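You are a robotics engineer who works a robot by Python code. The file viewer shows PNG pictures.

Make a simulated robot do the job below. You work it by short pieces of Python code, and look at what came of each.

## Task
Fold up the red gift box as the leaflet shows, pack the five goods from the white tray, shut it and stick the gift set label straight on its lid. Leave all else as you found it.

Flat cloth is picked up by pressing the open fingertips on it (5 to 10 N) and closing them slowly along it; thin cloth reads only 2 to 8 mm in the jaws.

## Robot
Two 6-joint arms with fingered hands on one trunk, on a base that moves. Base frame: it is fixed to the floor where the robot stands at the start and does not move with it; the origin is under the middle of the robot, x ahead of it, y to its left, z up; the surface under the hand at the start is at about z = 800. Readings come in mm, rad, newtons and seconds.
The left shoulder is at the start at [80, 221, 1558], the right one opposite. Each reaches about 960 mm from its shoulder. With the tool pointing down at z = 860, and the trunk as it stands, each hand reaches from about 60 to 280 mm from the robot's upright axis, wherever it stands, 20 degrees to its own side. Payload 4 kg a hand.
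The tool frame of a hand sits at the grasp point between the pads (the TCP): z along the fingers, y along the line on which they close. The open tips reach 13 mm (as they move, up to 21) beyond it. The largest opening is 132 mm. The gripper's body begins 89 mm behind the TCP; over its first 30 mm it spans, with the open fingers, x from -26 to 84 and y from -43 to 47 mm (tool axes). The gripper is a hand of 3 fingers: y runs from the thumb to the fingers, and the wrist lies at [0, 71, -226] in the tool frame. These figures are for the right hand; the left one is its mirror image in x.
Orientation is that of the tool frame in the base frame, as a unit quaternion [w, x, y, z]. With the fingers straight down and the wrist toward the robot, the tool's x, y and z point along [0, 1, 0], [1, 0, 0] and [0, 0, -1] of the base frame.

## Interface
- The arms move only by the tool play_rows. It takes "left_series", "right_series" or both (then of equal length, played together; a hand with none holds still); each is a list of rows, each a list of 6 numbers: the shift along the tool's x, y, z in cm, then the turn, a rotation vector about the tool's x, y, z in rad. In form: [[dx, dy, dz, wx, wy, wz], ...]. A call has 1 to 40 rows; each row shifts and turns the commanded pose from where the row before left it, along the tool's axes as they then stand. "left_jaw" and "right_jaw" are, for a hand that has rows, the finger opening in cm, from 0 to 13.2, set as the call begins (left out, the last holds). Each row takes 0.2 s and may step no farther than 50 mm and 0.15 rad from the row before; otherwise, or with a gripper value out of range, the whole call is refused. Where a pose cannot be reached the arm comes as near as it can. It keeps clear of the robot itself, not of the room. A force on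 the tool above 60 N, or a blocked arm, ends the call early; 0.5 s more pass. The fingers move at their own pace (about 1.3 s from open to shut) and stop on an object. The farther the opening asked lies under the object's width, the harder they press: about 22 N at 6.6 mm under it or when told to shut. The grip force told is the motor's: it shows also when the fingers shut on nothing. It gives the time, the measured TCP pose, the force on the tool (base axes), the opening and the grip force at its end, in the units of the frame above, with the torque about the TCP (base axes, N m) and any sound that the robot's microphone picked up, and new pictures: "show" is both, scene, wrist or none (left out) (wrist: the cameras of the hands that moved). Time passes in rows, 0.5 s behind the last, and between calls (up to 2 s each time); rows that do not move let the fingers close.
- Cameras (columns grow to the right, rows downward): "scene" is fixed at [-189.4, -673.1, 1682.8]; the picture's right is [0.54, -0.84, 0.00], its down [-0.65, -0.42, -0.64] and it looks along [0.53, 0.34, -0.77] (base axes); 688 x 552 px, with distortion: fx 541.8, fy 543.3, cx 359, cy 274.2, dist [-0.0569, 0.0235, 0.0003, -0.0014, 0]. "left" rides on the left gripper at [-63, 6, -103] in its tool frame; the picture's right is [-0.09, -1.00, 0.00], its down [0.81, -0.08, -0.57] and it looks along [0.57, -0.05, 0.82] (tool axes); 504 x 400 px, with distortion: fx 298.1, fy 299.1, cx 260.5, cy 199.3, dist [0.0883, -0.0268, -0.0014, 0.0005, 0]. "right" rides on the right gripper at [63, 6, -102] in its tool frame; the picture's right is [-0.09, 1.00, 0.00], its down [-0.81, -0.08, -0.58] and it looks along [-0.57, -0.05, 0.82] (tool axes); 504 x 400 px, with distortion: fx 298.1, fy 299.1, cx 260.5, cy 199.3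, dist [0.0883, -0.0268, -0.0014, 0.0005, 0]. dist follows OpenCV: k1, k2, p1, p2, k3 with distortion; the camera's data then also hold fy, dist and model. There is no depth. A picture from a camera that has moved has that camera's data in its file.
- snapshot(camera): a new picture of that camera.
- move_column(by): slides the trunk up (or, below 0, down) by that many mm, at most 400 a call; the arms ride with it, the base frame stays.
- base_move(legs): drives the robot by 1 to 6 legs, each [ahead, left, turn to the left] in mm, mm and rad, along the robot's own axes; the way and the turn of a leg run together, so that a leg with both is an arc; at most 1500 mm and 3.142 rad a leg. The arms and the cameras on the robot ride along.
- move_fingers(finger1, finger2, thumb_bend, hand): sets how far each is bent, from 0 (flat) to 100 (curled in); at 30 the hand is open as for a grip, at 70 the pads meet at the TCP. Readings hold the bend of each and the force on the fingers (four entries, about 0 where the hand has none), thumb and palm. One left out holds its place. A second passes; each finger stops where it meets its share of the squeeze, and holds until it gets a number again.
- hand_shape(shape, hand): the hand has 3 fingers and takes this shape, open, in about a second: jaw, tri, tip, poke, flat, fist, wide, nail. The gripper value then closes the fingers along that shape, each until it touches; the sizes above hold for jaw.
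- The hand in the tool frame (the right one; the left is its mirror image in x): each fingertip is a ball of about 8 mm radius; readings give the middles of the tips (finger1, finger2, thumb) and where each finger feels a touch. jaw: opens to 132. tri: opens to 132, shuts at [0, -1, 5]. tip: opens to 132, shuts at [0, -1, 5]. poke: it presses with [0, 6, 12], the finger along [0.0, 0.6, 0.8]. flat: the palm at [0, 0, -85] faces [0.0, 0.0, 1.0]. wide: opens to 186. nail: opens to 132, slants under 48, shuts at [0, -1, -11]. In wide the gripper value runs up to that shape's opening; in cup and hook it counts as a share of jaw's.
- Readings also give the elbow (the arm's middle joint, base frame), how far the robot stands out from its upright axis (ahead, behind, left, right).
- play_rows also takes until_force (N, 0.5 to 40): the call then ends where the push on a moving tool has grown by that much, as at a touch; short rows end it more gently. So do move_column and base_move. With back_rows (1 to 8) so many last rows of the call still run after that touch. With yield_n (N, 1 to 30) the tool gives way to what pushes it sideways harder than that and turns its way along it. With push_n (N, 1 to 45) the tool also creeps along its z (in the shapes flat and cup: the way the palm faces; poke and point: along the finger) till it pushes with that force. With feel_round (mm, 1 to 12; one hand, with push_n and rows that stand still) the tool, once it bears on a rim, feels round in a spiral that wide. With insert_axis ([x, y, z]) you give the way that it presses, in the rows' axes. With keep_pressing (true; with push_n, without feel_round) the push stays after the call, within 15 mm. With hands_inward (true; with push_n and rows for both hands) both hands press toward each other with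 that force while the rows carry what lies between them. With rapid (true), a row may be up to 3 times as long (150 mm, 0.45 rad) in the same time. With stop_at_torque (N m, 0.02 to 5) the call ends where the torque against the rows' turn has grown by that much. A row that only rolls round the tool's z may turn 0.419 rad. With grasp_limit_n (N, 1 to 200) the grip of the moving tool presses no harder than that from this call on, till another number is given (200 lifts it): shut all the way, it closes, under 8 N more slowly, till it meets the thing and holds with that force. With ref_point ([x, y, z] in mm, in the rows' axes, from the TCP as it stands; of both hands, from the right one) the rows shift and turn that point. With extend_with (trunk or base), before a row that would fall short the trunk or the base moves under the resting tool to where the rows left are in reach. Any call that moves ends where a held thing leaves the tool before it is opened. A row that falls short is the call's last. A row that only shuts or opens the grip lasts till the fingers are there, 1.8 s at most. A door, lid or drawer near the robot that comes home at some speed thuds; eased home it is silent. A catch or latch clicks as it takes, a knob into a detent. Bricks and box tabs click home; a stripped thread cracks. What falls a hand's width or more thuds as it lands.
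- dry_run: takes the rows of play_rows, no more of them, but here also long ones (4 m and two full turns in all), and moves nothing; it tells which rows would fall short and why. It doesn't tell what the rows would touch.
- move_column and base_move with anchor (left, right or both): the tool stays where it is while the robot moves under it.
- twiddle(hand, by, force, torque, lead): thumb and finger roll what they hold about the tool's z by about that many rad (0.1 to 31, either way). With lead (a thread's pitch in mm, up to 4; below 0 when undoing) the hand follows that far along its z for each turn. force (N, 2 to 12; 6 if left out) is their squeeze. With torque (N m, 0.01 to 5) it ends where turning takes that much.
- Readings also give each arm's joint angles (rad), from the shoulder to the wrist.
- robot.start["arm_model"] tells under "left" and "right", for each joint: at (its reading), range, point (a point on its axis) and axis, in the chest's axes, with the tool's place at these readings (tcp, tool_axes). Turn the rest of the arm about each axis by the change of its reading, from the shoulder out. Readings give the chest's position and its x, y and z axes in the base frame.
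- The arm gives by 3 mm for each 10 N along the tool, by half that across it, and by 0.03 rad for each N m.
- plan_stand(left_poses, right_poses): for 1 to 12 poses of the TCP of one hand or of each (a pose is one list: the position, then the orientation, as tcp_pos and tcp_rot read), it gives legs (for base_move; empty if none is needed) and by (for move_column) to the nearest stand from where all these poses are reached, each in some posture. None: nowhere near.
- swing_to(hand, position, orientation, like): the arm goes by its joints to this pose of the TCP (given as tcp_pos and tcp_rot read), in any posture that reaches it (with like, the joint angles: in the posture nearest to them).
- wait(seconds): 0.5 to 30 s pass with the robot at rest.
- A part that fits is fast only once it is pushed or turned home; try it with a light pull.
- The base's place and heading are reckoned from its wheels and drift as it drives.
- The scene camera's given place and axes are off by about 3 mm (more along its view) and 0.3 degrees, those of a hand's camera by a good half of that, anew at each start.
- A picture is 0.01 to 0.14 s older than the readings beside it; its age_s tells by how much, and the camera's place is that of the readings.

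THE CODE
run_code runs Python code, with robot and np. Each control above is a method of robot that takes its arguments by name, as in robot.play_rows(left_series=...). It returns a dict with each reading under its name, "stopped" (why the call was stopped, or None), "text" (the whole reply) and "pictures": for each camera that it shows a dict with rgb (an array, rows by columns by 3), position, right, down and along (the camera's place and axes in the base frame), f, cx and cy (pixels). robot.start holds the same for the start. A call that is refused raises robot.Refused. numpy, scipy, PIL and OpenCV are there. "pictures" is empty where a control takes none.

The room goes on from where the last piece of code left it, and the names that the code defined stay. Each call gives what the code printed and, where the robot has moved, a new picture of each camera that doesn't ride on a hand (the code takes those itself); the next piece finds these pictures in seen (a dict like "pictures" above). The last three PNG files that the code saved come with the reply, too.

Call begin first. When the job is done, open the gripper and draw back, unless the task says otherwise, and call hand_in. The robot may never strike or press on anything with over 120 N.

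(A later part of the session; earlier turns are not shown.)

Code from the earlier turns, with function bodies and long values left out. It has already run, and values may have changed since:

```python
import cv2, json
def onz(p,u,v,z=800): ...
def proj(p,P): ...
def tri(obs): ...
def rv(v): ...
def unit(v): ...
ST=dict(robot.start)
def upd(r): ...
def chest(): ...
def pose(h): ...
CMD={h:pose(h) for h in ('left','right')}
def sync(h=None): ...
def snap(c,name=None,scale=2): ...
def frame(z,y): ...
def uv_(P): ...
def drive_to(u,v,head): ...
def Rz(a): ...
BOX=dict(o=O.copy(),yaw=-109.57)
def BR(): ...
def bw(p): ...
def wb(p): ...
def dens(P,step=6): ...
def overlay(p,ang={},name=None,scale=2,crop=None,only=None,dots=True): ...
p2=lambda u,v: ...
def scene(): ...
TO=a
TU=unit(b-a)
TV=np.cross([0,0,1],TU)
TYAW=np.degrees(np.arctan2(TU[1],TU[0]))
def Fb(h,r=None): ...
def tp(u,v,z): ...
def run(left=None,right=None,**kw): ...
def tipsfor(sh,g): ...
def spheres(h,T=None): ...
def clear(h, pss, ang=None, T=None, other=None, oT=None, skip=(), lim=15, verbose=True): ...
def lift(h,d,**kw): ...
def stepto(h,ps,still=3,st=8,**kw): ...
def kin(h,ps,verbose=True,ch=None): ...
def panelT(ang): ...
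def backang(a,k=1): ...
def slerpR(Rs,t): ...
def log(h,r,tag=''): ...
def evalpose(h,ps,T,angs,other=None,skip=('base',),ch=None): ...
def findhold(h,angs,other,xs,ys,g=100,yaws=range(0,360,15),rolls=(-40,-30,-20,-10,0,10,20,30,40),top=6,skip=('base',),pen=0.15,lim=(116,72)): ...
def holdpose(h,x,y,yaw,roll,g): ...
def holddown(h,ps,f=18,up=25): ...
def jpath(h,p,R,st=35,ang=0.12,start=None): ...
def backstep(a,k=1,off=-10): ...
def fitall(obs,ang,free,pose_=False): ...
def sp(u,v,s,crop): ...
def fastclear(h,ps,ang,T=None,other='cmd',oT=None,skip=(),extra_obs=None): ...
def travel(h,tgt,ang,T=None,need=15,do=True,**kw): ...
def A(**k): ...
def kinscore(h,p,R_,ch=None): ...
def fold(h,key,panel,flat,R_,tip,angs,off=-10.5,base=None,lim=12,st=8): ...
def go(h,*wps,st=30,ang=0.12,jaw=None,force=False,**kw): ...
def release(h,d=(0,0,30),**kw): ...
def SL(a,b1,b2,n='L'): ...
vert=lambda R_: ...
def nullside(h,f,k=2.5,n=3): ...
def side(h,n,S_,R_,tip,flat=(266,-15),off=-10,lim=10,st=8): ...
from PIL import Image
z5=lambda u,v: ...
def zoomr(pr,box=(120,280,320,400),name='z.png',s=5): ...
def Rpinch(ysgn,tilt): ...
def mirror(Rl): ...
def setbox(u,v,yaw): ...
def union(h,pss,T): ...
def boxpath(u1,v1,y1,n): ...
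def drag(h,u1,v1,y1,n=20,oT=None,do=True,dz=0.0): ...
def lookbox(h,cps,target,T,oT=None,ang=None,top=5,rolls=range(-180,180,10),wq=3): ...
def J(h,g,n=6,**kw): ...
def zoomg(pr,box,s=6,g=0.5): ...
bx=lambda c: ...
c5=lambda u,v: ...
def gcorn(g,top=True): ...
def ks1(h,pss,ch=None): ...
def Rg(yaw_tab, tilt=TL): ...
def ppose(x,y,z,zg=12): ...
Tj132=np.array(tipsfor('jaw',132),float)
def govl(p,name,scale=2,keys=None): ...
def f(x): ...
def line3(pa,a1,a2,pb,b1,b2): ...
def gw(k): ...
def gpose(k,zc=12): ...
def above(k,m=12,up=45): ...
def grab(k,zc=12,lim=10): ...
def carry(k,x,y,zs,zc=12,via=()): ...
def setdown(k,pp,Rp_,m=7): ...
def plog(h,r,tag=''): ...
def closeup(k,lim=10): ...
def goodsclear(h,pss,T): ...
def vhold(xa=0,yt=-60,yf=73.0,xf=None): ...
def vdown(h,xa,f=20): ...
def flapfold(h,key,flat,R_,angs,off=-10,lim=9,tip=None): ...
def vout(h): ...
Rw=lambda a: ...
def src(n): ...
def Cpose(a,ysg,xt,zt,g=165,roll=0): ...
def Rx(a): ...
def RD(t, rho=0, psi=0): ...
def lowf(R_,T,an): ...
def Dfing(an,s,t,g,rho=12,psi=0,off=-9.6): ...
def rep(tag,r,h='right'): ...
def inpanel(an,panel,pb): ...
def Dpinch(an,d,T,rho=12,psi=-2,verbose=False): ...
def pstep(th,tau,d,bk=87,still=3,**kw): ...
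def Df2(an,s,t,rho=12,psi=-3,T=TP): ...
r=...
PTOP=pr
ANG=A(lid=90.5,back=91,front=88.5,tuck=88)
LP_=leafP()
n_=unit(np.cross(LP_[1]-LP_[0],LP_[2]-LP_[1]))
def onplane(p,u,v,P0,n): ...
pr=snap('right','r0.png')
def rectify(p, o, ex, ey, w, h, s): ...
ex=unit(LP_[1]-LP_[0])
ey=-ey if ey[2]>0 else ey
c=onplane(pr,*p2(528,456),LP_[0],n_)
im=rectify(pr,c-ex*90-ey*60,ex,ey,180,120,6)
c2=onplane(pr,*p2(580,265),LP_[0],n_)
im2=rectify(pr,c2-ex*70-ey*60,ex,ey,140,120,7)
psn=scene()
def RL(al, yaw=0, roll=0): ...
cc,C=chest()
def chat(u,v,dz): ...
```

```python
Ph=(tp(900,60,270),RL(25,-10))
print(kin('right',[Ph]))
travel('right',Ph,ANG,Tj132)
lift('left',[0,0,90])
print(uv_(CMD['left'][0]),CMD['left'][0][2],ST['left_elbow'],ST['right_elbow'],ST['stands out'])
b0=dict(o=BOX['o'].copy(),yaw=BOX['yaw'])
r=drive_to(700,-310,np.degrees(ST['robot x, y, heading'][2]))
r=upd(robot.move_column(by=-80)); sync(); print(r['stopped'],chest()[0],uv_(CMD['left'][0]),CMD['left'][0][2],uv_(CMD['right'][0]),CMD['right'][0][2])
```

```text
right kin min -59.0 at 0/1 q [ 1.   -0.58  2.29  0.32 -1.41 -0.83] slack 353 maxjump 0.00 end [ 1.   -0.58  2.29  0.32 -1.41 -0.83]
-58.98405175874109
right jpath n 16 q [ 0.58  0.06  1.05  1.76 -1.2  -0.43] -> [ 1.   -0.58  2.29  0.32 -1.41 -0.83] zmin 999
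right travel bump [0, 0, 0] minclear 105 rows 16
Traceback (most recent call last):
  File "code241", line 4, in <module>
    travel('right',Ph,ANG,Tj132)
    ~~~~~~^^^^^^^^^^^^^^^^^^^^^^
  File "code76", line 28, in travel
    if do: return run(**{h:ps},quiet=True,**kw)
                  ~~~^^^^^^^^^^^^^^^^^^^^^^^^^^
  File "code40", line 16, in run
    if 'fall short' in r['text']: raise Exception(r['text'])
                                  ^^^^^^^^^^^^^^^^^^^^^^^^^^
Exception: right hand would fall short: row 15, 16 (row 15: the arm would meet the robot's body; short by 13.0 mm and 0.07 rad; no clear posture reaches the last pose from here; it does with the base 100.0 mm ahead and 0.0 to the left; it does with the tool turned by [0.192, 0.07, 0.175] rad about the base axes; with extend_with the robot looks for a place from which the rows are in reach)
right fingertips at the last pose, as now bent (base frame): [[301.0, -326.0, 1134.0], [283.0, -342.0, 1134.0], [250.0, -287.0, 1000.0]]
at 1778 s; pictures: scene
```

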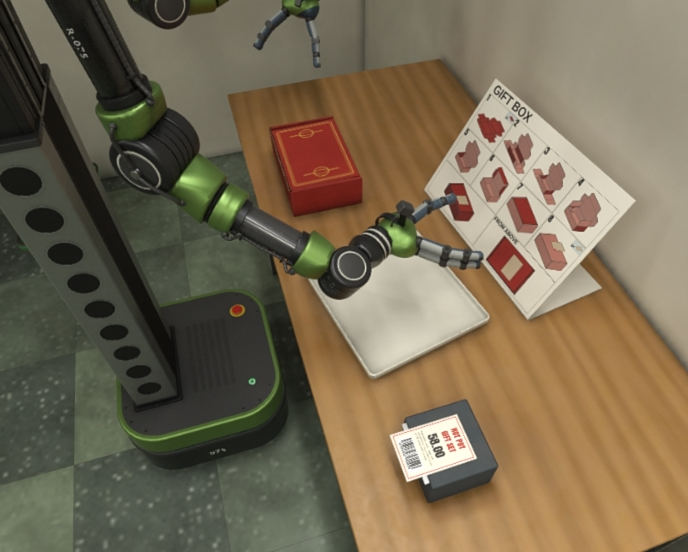

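```python
Ph=(tp(880,220,290),RL(25,-10))
print(kin('right',[Ph]))
travel('right',Ph,ANG,Tj132)
lift('left',[0,0,90])
print(uv_(CMD['left'][0]),CMD['left'][0][2],ST['left_elbow'],ST['right_elbow'],ST['stands out'])
b0=dict(o=BOX['o'].copy(),yaw=BOX['yaw'])
r=drive_to(700,-400,np.degrees(ST['robot x, y, heading'][2]))
r=upd(robot.move_column(by=-90)); sync(); print(r['stopped'],chest()[0],uv_(CMD['left'][0]),CMD['left'][0][2],uv_(CMD['right'][0]),CMD['right'][0][2])
```

```text
right kin min 43.1 at 0/1 q [ 0.46 -0.26  2.13  0.12 -1.45 -0.27] slack 306 maxjump 0.00 end [ 0.46 -0.26  2.13  0.12 -1.45 -0.27]
43.07965560978323
right jpath n 17 q [ 0.58  0.06  1.05  1.76 -1.2  -0.43] -> [ 0.46 -0.26  2.13  0.12 -1.45 -0.27] zmin 999
right travel bump [0, 0, 0] minclear 109 rows 17
[218. 151.] 1103.5526510519474 [549.3, 318.8, 1195.5] [142.4, 45.0, 1187.1] [549.0, 290.0, 481.0, 403.0]
[[-116.79433723603117, -193.3173209433692, 0]]
t=1786.0 stop=None
 l p=[ 549.4   94.4 1105.8] dcmd=[0. 0. 0.] dang=0.000 F=[0.6, -0.4, 0.1] gap=131.9 ff=[0.0, 0.1, 0.1, 0.1, 0.0, 0.0]
 r p=[ 201.  -470.1 1090.5] dcmd=[0. 0. 0.] dang=0.000 F=[0.2, 0.4, 0.1] gap=131.0 ff=[0.0, 0.0, 0.0, 0.1, 0.0, 0.0]
[34.7, 137.3, -0.66] [ 694. -398.]
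None [  36.4  132.6 1467.3] [411.  34.] 1016.5 [1070.  105.] 1000.8
at 1788 s; pictures: scene
```

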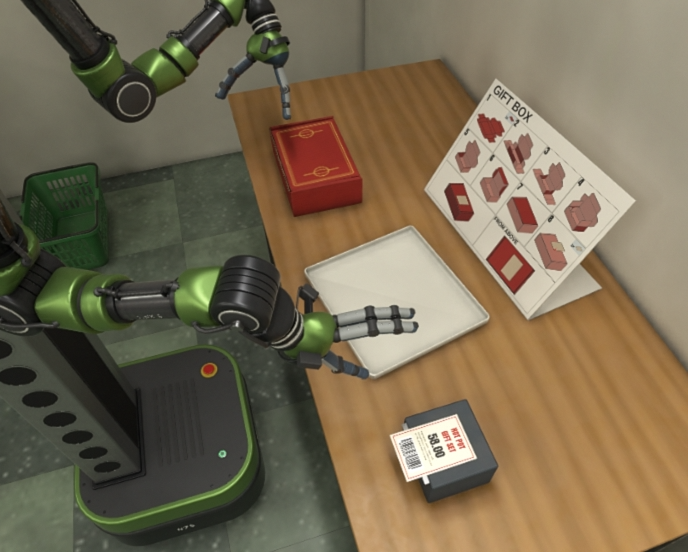

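```python
print('basket',uv_(onz(scene(),85,255,0)),uv_(onz(scene(),100,170,220)))
pl=snap('left','l.png'); pr=snap('right','r.png')
LL=lookbox('left',[[0,-40,330],[0,-80,320],[-30,-60,330],[0,0,330]],[0,0,76],Tj132,oT=Tj132)
cps=[wb(tp(u,v,z)).round().tolist() for u,v,z in ((1185,60,290),(1150,40,280),(1185,0,270))]
L=lookbox('right',cps,wb(tp(1185,130,68)),Tj132,oT=Tj132)
```

```text
basket [-304. -701.] [-555. -561.]
[ 20.6 126.2  83.8] [0, 0, 330] -10 [ -7.   4. 211.] [-0.43  0.38 -0.82] [-0.72 -0.69  0.06]
[ 20.4 126.   67.7] [0, 0, 330] -20 [ -7.   3. 211.] [-0.49  0.3  -0.82] [-0.59 -0.81  0.06]
[ 20.2 126.5  78.3] [0, 0, 330] 0 [ -6.   5. 211.] [-0.36  0.45 -0.82] [-0.83 -0.56  0.06]
[ 20. 123.  63.] [0, -40, 330] -40 [ -6. -17. 213.] [-0.37  0.56 -0.74] [-0.81 -0.58 -0.04]
[ 19.9 119.4  60.2] [0, -40, 330] -60 [ -7. -19. 213.] [-0.5   0.41 -0.76] [-0.56 -0.82 -0.07]
[20.3 60.3 31.6] [714.0, -110.0, 280.0] -20 [732. -56. 171.] [ 0.12  0.85 -0.52] [0.98 0.   0.22]
[20.2 65.3 46.3] [714.0, -110.0, 280.0] -10 [734. -56. 171.] [ 0.21  0.83 -0.51] [ 0.98 -0.16  0.15]
[20.1 68.2 62.7] [714.0, -110.0, 280.0] 0 [735. -57. 171.] [ 0.31  0.81 -0.5 ] [ 0.95 -0.32  0.08]
[20.1 67.9 30.6] [749.0, -90.0, 290.0] 10 [750. -46. 175.] [ 0.1   0.79 -0.61] [ 0.99 -0.11  0.02]
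[20.1 64.1 45.7] [749.0, -90.0, 290.0] 20 [751. -47. 175.] [ 0.2   0.76 -0.62] [ 0.96 -0.27 -0.03]
at 1788 s; pictures: l.png, r.png
```

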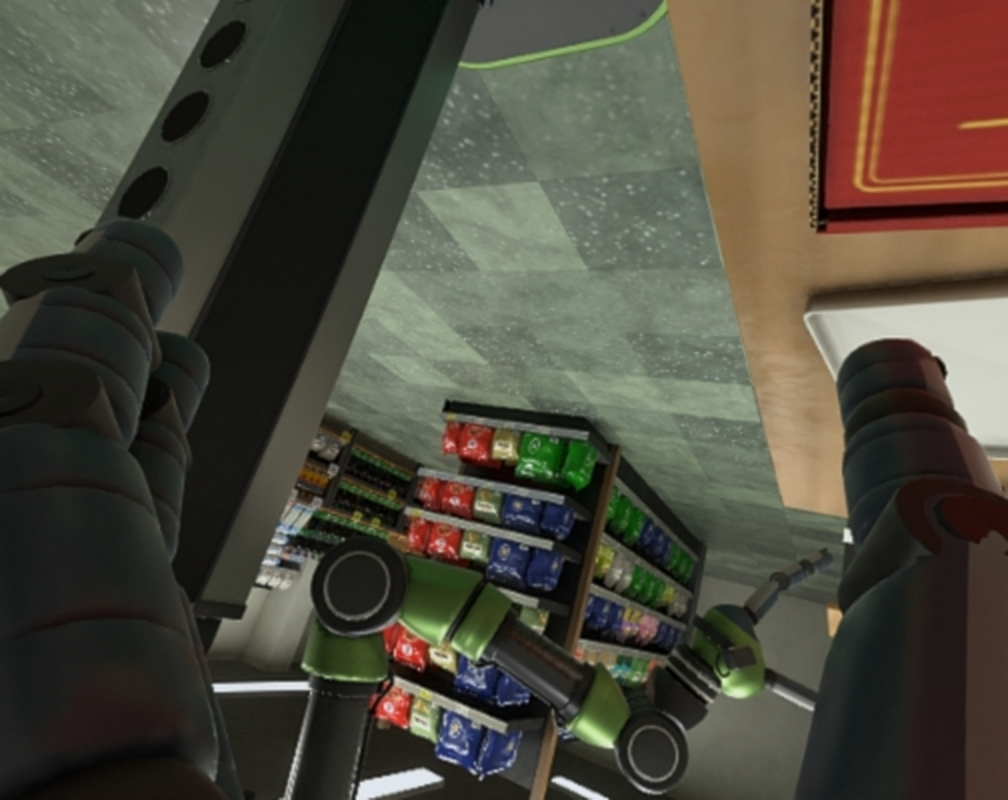

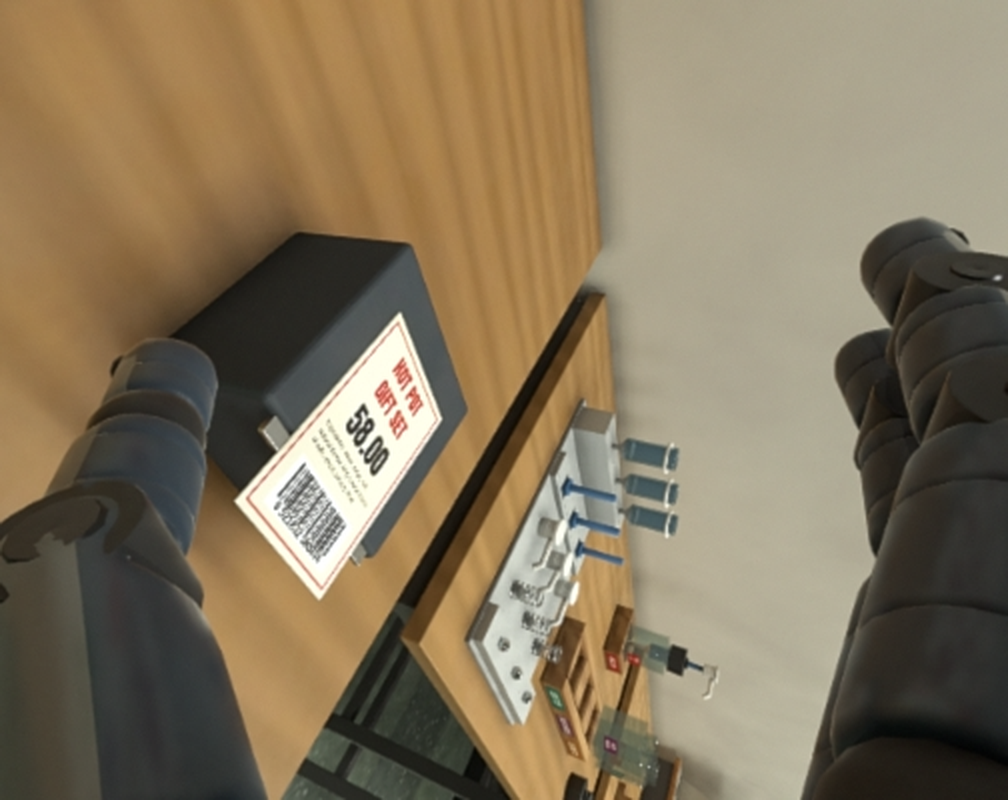

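```python
PD1=pr
travel('left',LL[0],ANG,Tj132); travel('right',L[4],ANG,Tj132); upd(robot.wait(seconds=0.7))
pl=snap('left'); overlay(pl,ANG,'l.png',2); PD2=snap('right','r.png')
```

```text
left jpath n 14 q [ 0.47  0.2   1.76  0.82 -1.97  2.8 ] -> [ 0.   -0.07  2.08  0.15 -1.17  2.09] zmin 971
left travel bump [0, 0, 0] minclear 123 rows 14
right jpath n 16 q [ 0.46 -0.26  2.13  0.12 -1.46 -0.27] -> [ 0.91 -0.03  1.77  1.09 -1.55  0.69] zmin 974
right travel bump [0, 0, 0] minclear 36 rows 16
at 1795 s; pictures: scene, l.png, r.png
```

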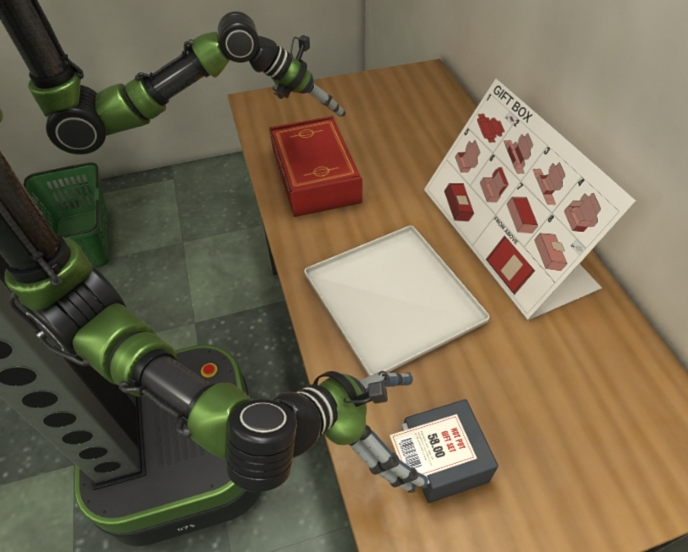

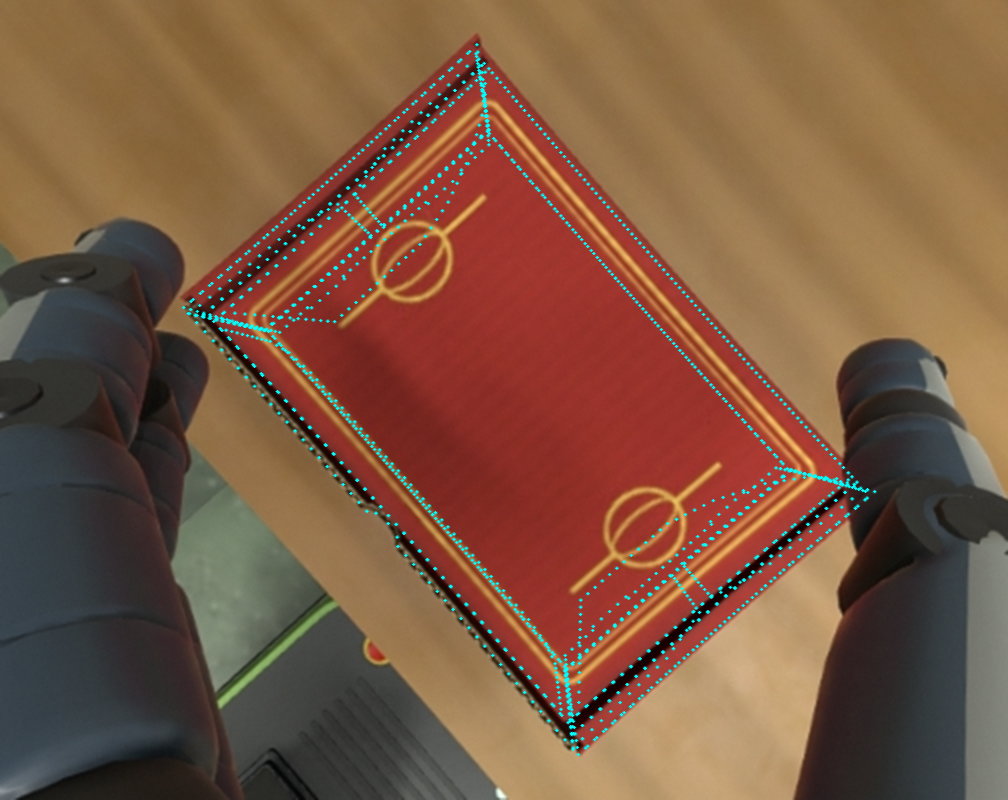

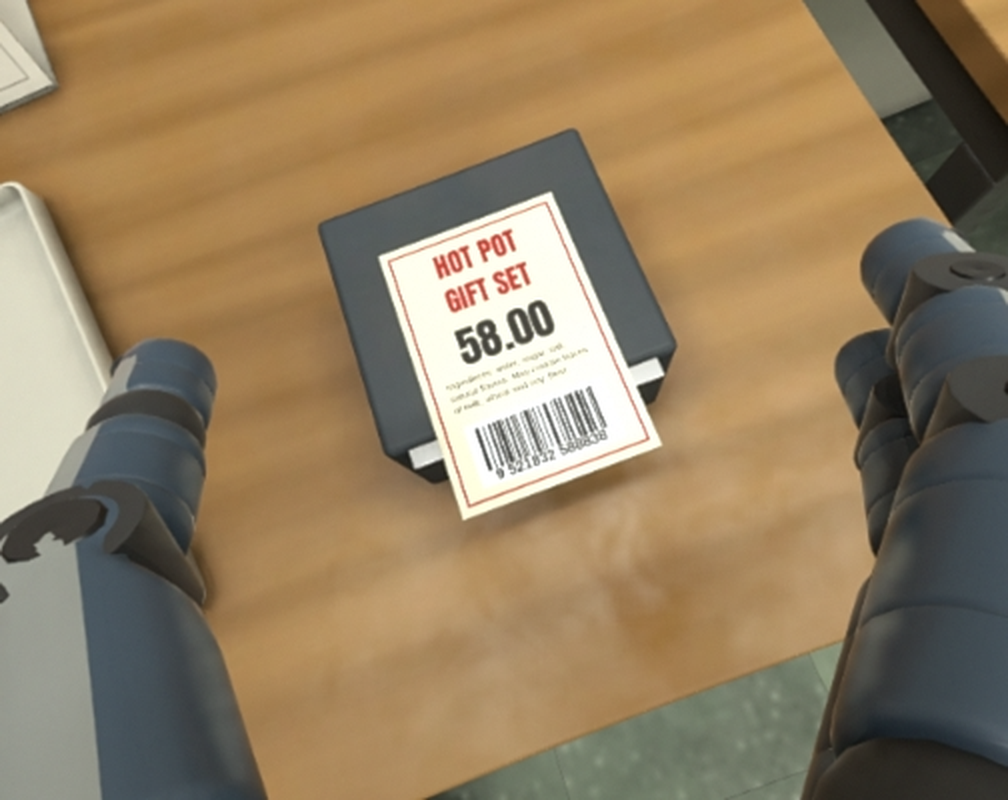

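```python
PBOXL=pl
def tb(P): return np.r_[(P-TO)@TU,(P-TO)@TV,P[2]-800].round(1)
cor={'FL':((235,500),(463,520)),'FR':((319,599),(662,446)),'BR':((442,419),(552,192)),'BL':((401,313),(378,256)),'dBL':((411,244),(318,225)),'dBR':((467,411),(576,129)),'barL':((262,428),(412,468))}
LC={}
for k,(a,b) in cor.items():
    X,e=tri([(PD1,*p2(*a)),(PD2,*p2(*b))]); LC[k]=X; print(k,tb(X),e)
print([np.linalg.norm(LC[a]-LC[b]).round(1) for a,b in (('FL','FR'),('BL','BR'),('FL','BL'),('FR','BR'))])
psn=scene()
for k,uv in (('FL',(375+102/7,385+349/7)),('BL',(375+577/7,385+201/7)),('BR',(375+717/7,385+517/7)),('FR',(375+225/7,385+681/7))):
    print(k,proj(psn,LC[k]).round(1),np.round(np.array(uv)-0.5,1))
```

```text
FL [1151.3   94.3   75.2] [0.8, 0.8]
FR [1227.1   95.    74.6] [1.0, 1.0]
BR [1226.6  208.7   74.5] [0.6, 0.6]
BL [1150.5  206.9   76.2] [0.2, 0.2]
dBL [1129.6  233.    73.2] [0.4, 0.4]
dBR [1246.9  234.9   71.9] [0.5, 0.5]
barL [1138.8  118.6   74.1] [0.5, 0.5]
[np.float64(75.8), np.float64(76.2), np.float64(112.6), np.float64(113.7)]
FL [[391.5 434.5]] [389.1 434.4]
BL [[457.6 413.1]] [456.9 413.2]
BR [[478.8 457.5]] [476.9 458.4]
FR [[409.2 481. ]] [406.6 481.8]
at 1795 s; pictures: none, as the robot has not moved
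```

```python
def lidtop(p,name,s=4,z=76.5,w=280,h=200):
    im=rectify(p,bw([-w/2,h/2,z]),BR()[:,0],-BR()[:,1],w,h,s).copy()
    for x in range(-120,121,20): cv2.line(im,(int((x+w/2)*s),0),(int((x+w/2)*s),12),(0,255,255),1)
    for x,y in ((-18,56.5),(58,56.5),(58,-56.5),(-18,-56.5),(0,0)):
        cv2.drawMarker(im,(int(round((x+w/2)*s)),int(round((h/2-y)*s))),(0,255,255),cv2.MARKER_CROSS,14,1)
    if name: Image.fromarray(im).save(name)
    return im
def goldfit(p,z=76.5):
    s=4; im=rectify(p,bw([-140,100,z]),BR()[:,0],-BR()[:,1],280,200,s).astype(float)
    g=np.clip(im[...,1]/np.maximum(im[...,0],30)-0.42,0,None); yy,xx=np.mgrid[:g.shape[0],:g.shape[1]]; X=xx/s-140; Y=100-yy/s; out=[]
    for x0 in (-73,73):
        c=np.array([x0,0.])
        for it in range(6):
            m=(np.hypot(X-c[0],Y-c[1])<21)*g; c=np.array([(m*X).sum(),(m*Y).sum()])/m.sum()
        out.append(c)
    out=np.array(out); d=out[1]-out[0]; print('ornaments',out.round(1).tolist(),'centre',out.mean(0).round(1),'dist %.1f'%np.linalg.norm(d),'yaw %.2f'%np.degrees(np.arctan2(d[1],d[0]))); return out
o1=goldfit(PTOP); o2=goldfit(PBOXL); lidtop(PBOXL,'lid.png')
T30=np.array(tipsfor('jaw',30),float)
LYAW=0.5
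PG=(tp(1189,100.5,73.5),RL(4,LYAW)); PPRE=(PG[0]-TV*55+np.array([0,0,0.]),PG[1]); PUP=(PPRE[0]+np.array([0,0,70.]),RL(10,LYAW))
kin('right',[PUP,PPRE,PG]); clear('right',[PUP,PPRE,PG],None,T30,lim=40)
ps=travel('right',PUP,ANG,T30,do=False); kin('right',ps)
c,r_,n=spheres('right',T30)
def dispclear(pss,T):
    c,r_,n=spheres('right',T); out=[]
    for p_,R_ in pss:
        X=p_+c@R_.T; X=np.c_[(X-TO)@TU,(X-TO)@TV,X[:,2]-800]
        out.append([(np.linalg.norm(np.maximum(np.maximum(lo-X,X-hi),0),axis=1)-r_).min() for lo,hi in ((np.array([1129,118,0]),np.array([1247,235,75])),(np.array([1151,94.5,75]),np.array([1227,208,75.2])))])
    return np.array(out).min(0).round(1)
print(dispclear(ps,T30),dispclear([PPRE],T30),dispclear([PG],T30))
```

```text
ornaments [[-74.0, -0.0], [73.9, -0.4]] centre [-0.1 -0.2] dist 147.9 yaw -0.12
ornaments [[-75.5, 2.2], [73.1, 1.7]] centre [-1.2  2. ] dist 148.6 yaw -0.19
right kin min 67.5 at 0/3 q [ 1.05 -0.18  1.75  0.63 -1.25 -1.16] slack 113 maxjump 0.32 end [ 0.94 -0.05  1.35  0.81 -0.93 -1.32]
right clear [(17.8, 'table', 'thk', 2), (18.3, 'table', 'th1', 2), (20.0, 'table', 'th2', 2), (36.8, 'table', 'palm', 2)]
right jpath n 18 q [ 0.9  -0.02  1.77  1.09 -1.55  0.7 ] -> [ 1.05 -0.18  1.75  0.63 -1.25 -1.16] zmin 946
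right travel bump [0, 0, 0] minclear 3 rows 18
right kin min 47.6 at 0/18 q [ 0.91 -0.03  1.77  1.07 -1.53  0.59] slack 203 maxjump 0.11 end [ 1.05 -0.18  1.75  0.63 -1.25 -1.16]
[75.9 59.1] [61.5 39.9] [ 6.9 14.7]
at 1795 s; pictures: lid.png
```

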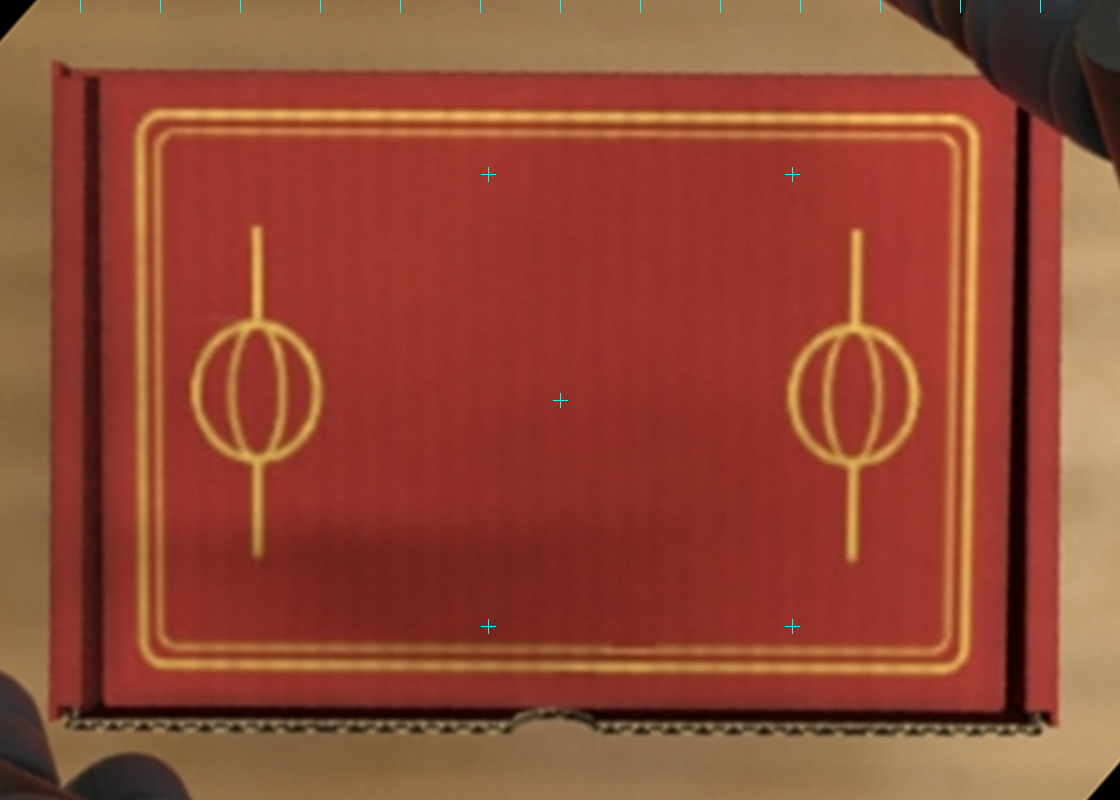

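```python
J('right',30,6)
r=run(right=ps,quiet=True); r=go('right',PPRE,st=15,until_force=4,quiet=True); print(r['stopped'])
r=stepto('right',(PG[0]-TV*25,PG[1]),still=4,st=8); print(r['stopped'])
def ttips(h): 
    p,R_=pose(h); return np.array([tb(x) for x in p+np.array(ST[h+'_fingertips'])@R_.T])
print(ttips('right'))
def markpts(p,P,name,scale=2,crop=None):
    im=np.array(Image.fromarray(p['rgb']).resize((int(p['rgb'].shape[1]*scale),int(p['rgb'].shape[0]*scale)),Image.LANCZOS))
    for u,v in (proj(p,np.array(P))+0.5)*scale-0.5: cv2.circle(im,(int(round(u*16)),int(round(v*16))),24,(0,255,255),-1,cv2.LINE_AA,4)
    if crop: im=im[int(crop[1]*scale):int(crop[3]*scale),int(crop[0]*scale):int(crop[2]*scale)]
    Image.fromarray(im).save(name)
LQ=np.array([LC[k] for k in ('FL','FR','BR','BL')])
pr=snap('right'); markpts(pr,dens(LQ,8),'r.png'); markpts(scene(),dens(LQ,8),'s.png',4,(330,370,530,552))
```

```text
g 30 gap 30.6 tipdist 46.8 ff [0.0, 0.1, 0.0] F [-0.1  0.1  0. ]   
None
None
[[1178.7   82.3   96.8]
 [1203.    82.4   98.3]
 [1189.7   77.8   51. ]]
at 1807 s; pictures: scene, r.png, s.png
```

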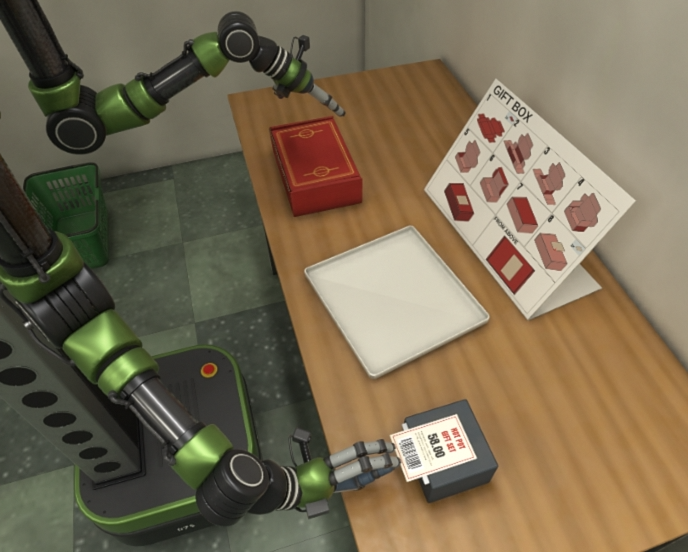

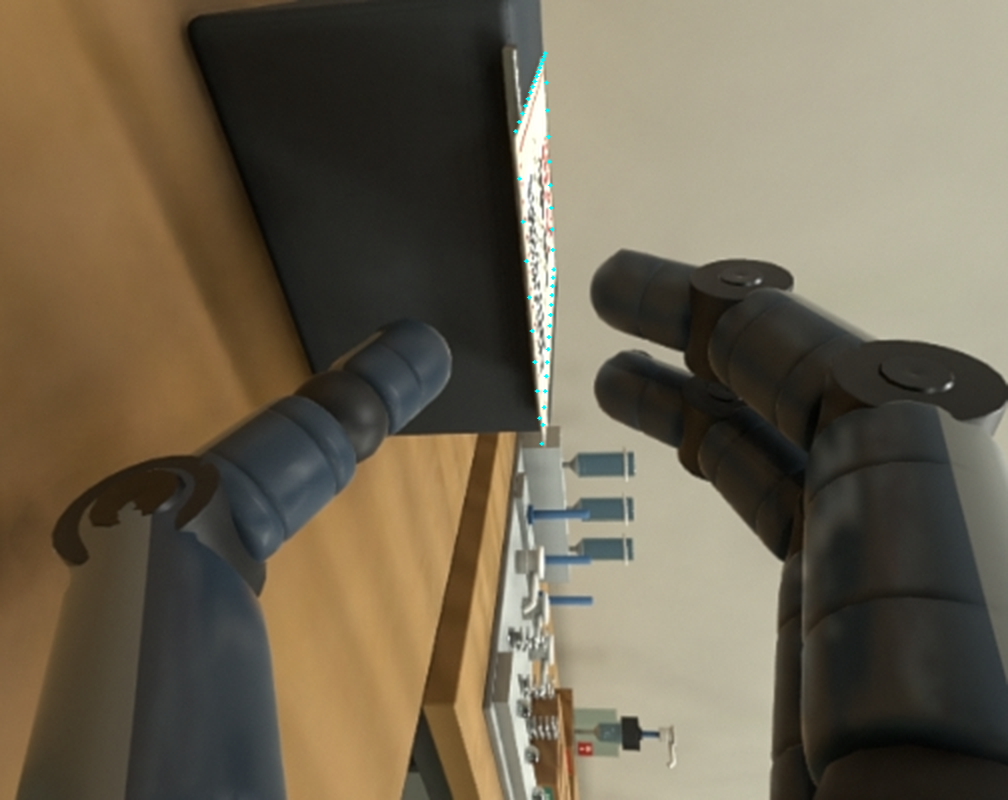

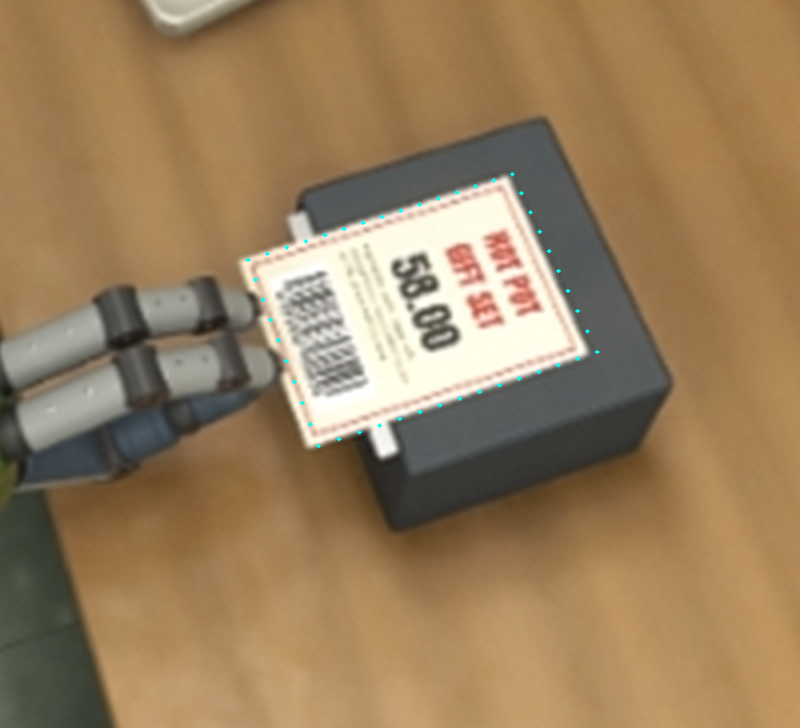

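```python
r=go('right',(PG[0]+TV*0.7+np.array([0,0,0.5]),PG[1]),st=5,until_force=2,quiet=True); print(r['stopped'],ttips('right'))
J('right',9,5); print(ttips('right'))
pr=snap('right'); markpts(pr,dens(LQ,8),'r.png',4,(180,60,350,290))
```

```text
None [[1178.1  108.    96.4]
 [1202.4  108.2   97.9]
 [1189.1  103.5   50.6]]
g 9 gap 9.3 tipdist 26.9 ff [0.0, 0.0, 0.1] F [0.1 0.  0. ]   
[[1177.2  108.8   87. ]
 [1201.8  108.9   86.8]
 [1189.6  103.9   60.3]]
at 1811 s; pictures: scene, r.png
```

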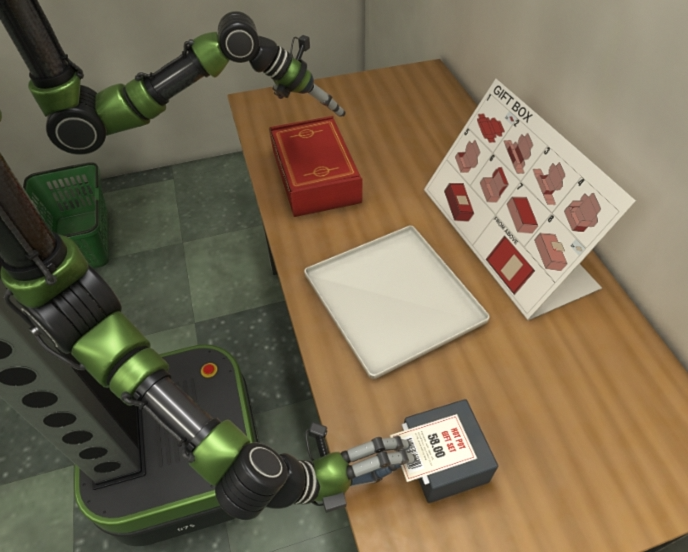

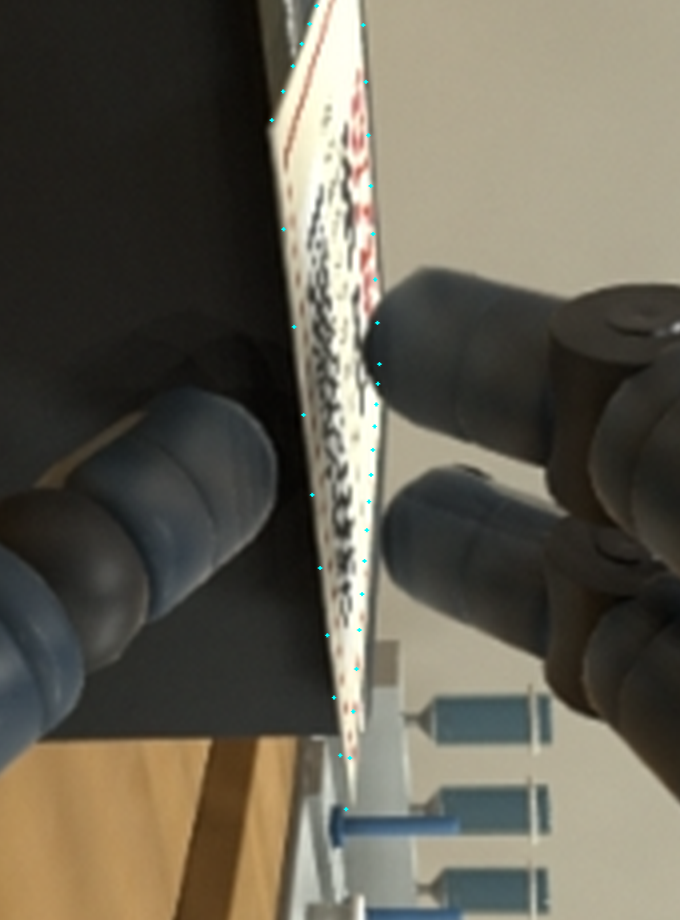

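```python
r=stepto('right',(CMD['right'][0]+np.array([0,0,1.3])+TV*1.0,CMD['right'][1]),still=3); print(ttips('right'))
J('right',0,8,grasp_limit_n=7); print(ttips('right'),ST['right_fingertips'],ST.get('right_touch'))
r=upd(robot.wait(seconds=1)); print(Fb('right',r),ST['right_torque'],ST['right_finger forces'],ST['right_finger_gap'],ttips('right'))
pr=snap('right'); markpts(pr,dens(LQ,8),'r.png',4,(180,0,350,290)); markpts(scene(),dens(LQ,8),'s.png',4,(330,370,530,552))
```

```text
[[1178.5  109.1   87.7]
 [1203.1  109.3   87.5]
 [1190.8  104.2   61. ]]
g 0 gap 0.1 tipdist 13.8 ff [3.1, 3.2, 6.3] F [-0.  -0.1  0.2]   
[[1179.   107.1   81.1]
 [1203.   107.4   81.1]
 [1190.8  105.1   67.4]] [[11.9, 6.0, 4.7], [-12.1, 6.1, 4.8], [0.1, -7.8, 3.6]] [[12.1, -0.2, 6.4], [-12.6, -0.5, 5.8], [-0.6, -1.0, 3.2]]
[-0.08 -0.11  0.33] [-0.01, -0.02, -0.04] [3.2, 3.3, 0.0, 0.0, 6.3, 0.1] 0.1 [[1179.   107.1   81.1]
 [1203.   107.4   81.1]
 [1190.8  105.1   67.4]]
at 1815 s; pictures: scene, r.png, s.png
```

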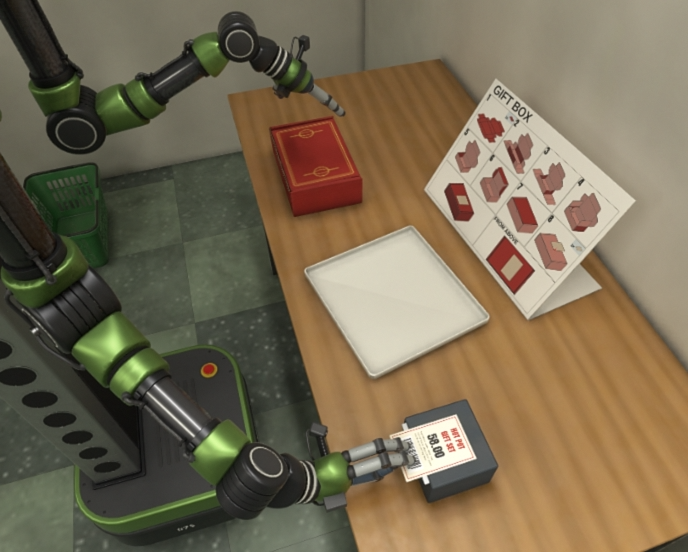

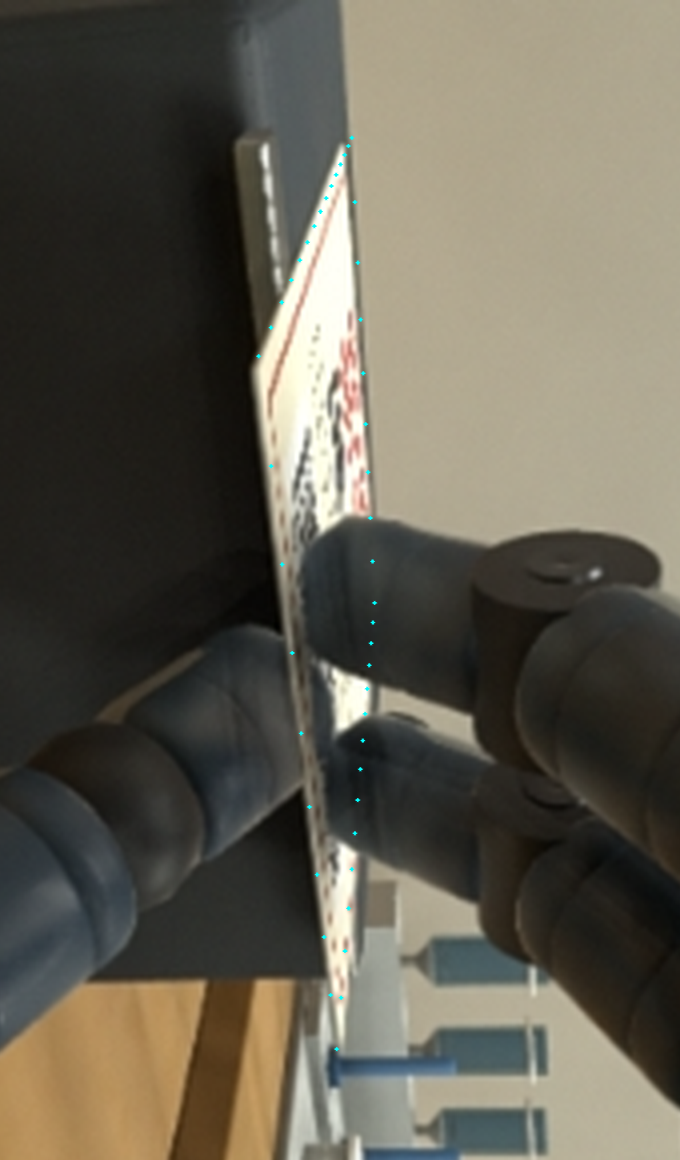

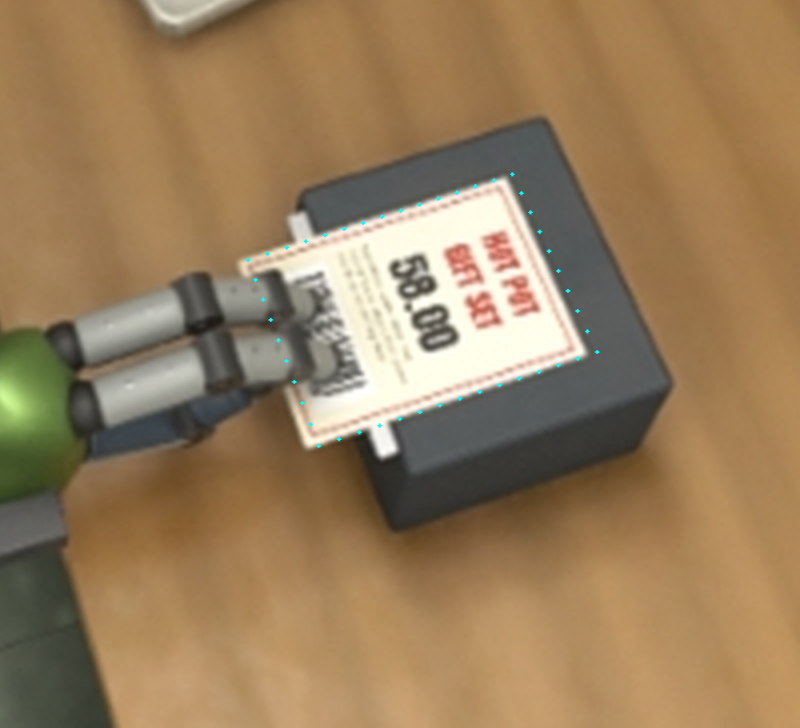

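```python
for i in range(5):
    r=stepto('right',(CMD['right'][0]+np.array([0,0,2.0])-TV*1.5,CMD['right'][1]),still=3); F=np.array(r.get('right_mean force',ST['right_wrist_force']))
    print(i,ttips('right')[2],np.r_[F@TU,F@TV,F[2]].round(1),ST['right_torque'],[ST['right_finger forces'][k] for k in (0,1,4)],r.get('heard',''),r['stopped'])
    if r['stopped'] or np.linalg.norm(F)>4: break
pr=snap('right'); markpts(pr,dens(LQ,8),'r.png',3,(130,0,400,290)); markpts(scene(),dens(LQ,8),'s.png',4,(330,370,530,552))
```

```text
0 [1190.1  104.8   70.7] [-0.2 -0.   0.1] [-0.03, 0.01, 0.02] [3.3, 3.1, 6.2]  None
1 [1189.6  103.8   71.9] [-0.   0.2 -0.1] [0.0, -0.01, 0.02] [3.1, 3.3, 6.2]  None
2 [1190.   101.3   74.9] [ 0.3 -0.   0.4] [-0.01, -0.01, 0.01] [3.1, 3.1, 6.1]  None
3 [1190.7  100.5   74.5] [0.  0.3 0. ] [0.03, 0.0, -0.02] [3.1, 3.1, 6.1]  None
4 [1190.8   98.9   77.5] [-0.3 -0.2 -0.4] [-0.01, 0.01, 0.01] [3.2, 3.0, 6.2]  None
at 1819 s; pictures: scene, r.png, s.png
```

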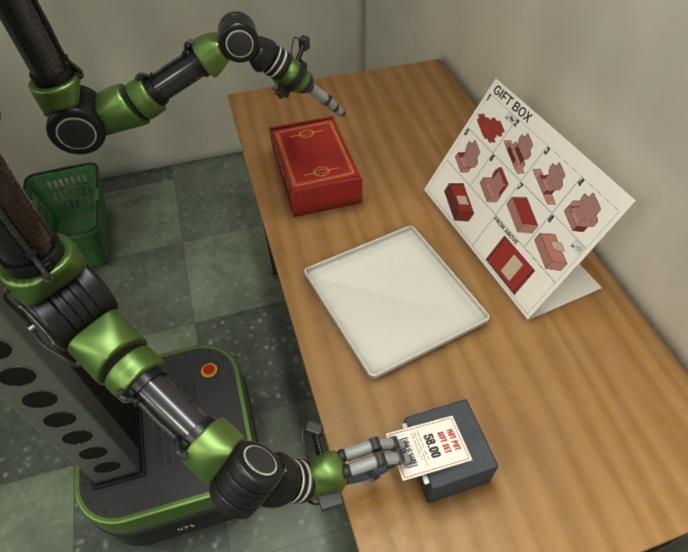

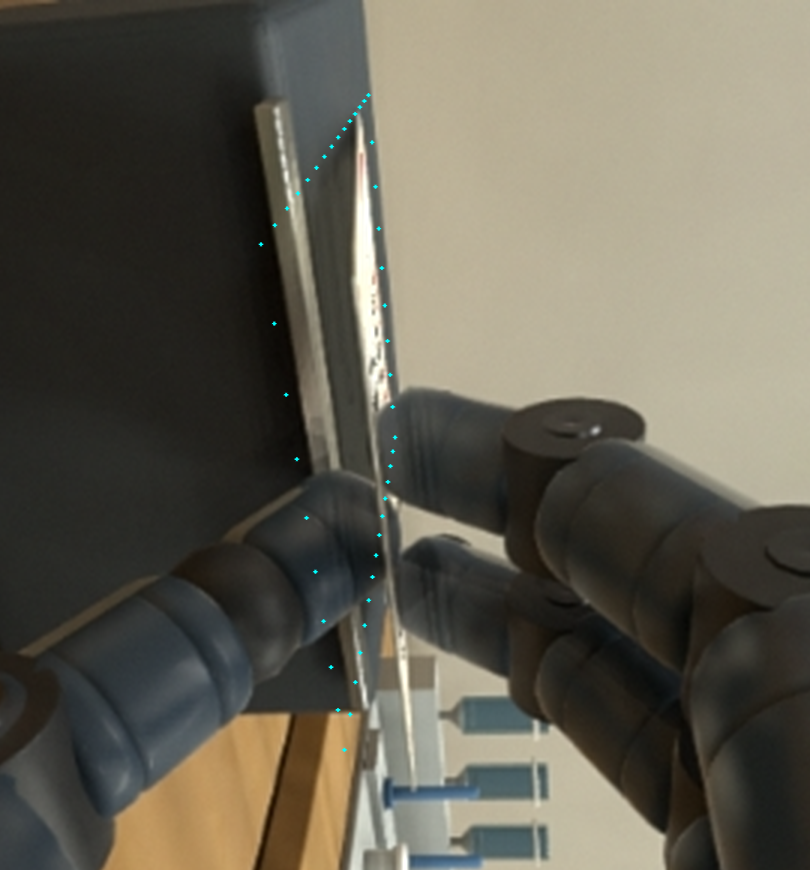

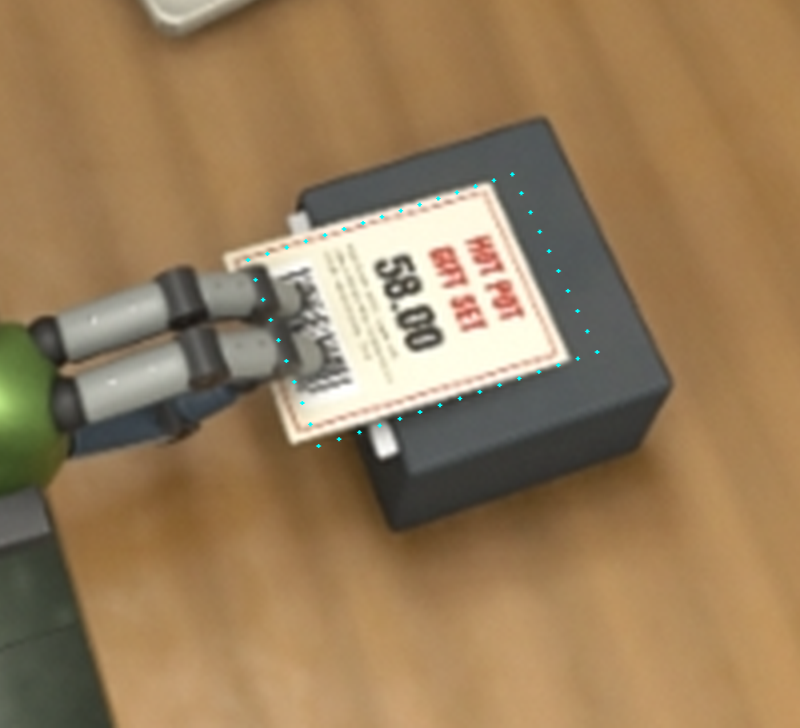

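```python
r=stepto('right',(CMD['right'][0]+np.array([0,0,25.0])-TV*3,CMD['right'][1]),still=3,st=4); print(r['stopped'])
pr1=snap('right')
r=stepto('right',(CMD['right'][0]+np.array([0,0,35.0]),CMD['right'][1]),still=4,st=5); print(r['stopped'],ttips('right'),ST['right_fingertips'],[ST['right_finger forces'][k] for k in (0,1,4)],ST.get('right_touch'))
pr=snap('right'); Image.fromarray(np.hstack([zoomg(pr1,(150,0,350,290),3,0.8),zoomg(pr,(150,0,350,290),3,0.8)])).save('r.png'); psn=scene(); Image.fromarray(zoomg(psn,(330,360,510,510),5,1.0)).save('s.png')
```

```text
None
None [[1179.6   98.4  150. ]
 [1201.6   99.6  149.4]
 [1190.4   96.9  137.1]] [[10.9, 5.2, 4.3], [-11.1, 4.7, 5.3], [0.1, -7.8, 3.6]] [3.1, 3.2, 6.4] [[11.9, -1.1, 3.0], [-13.0, -1.6, 4.4], [-0.3, -0.5, 4.2]]
at 1824 s; pictures: scene, r.png, s.png
```

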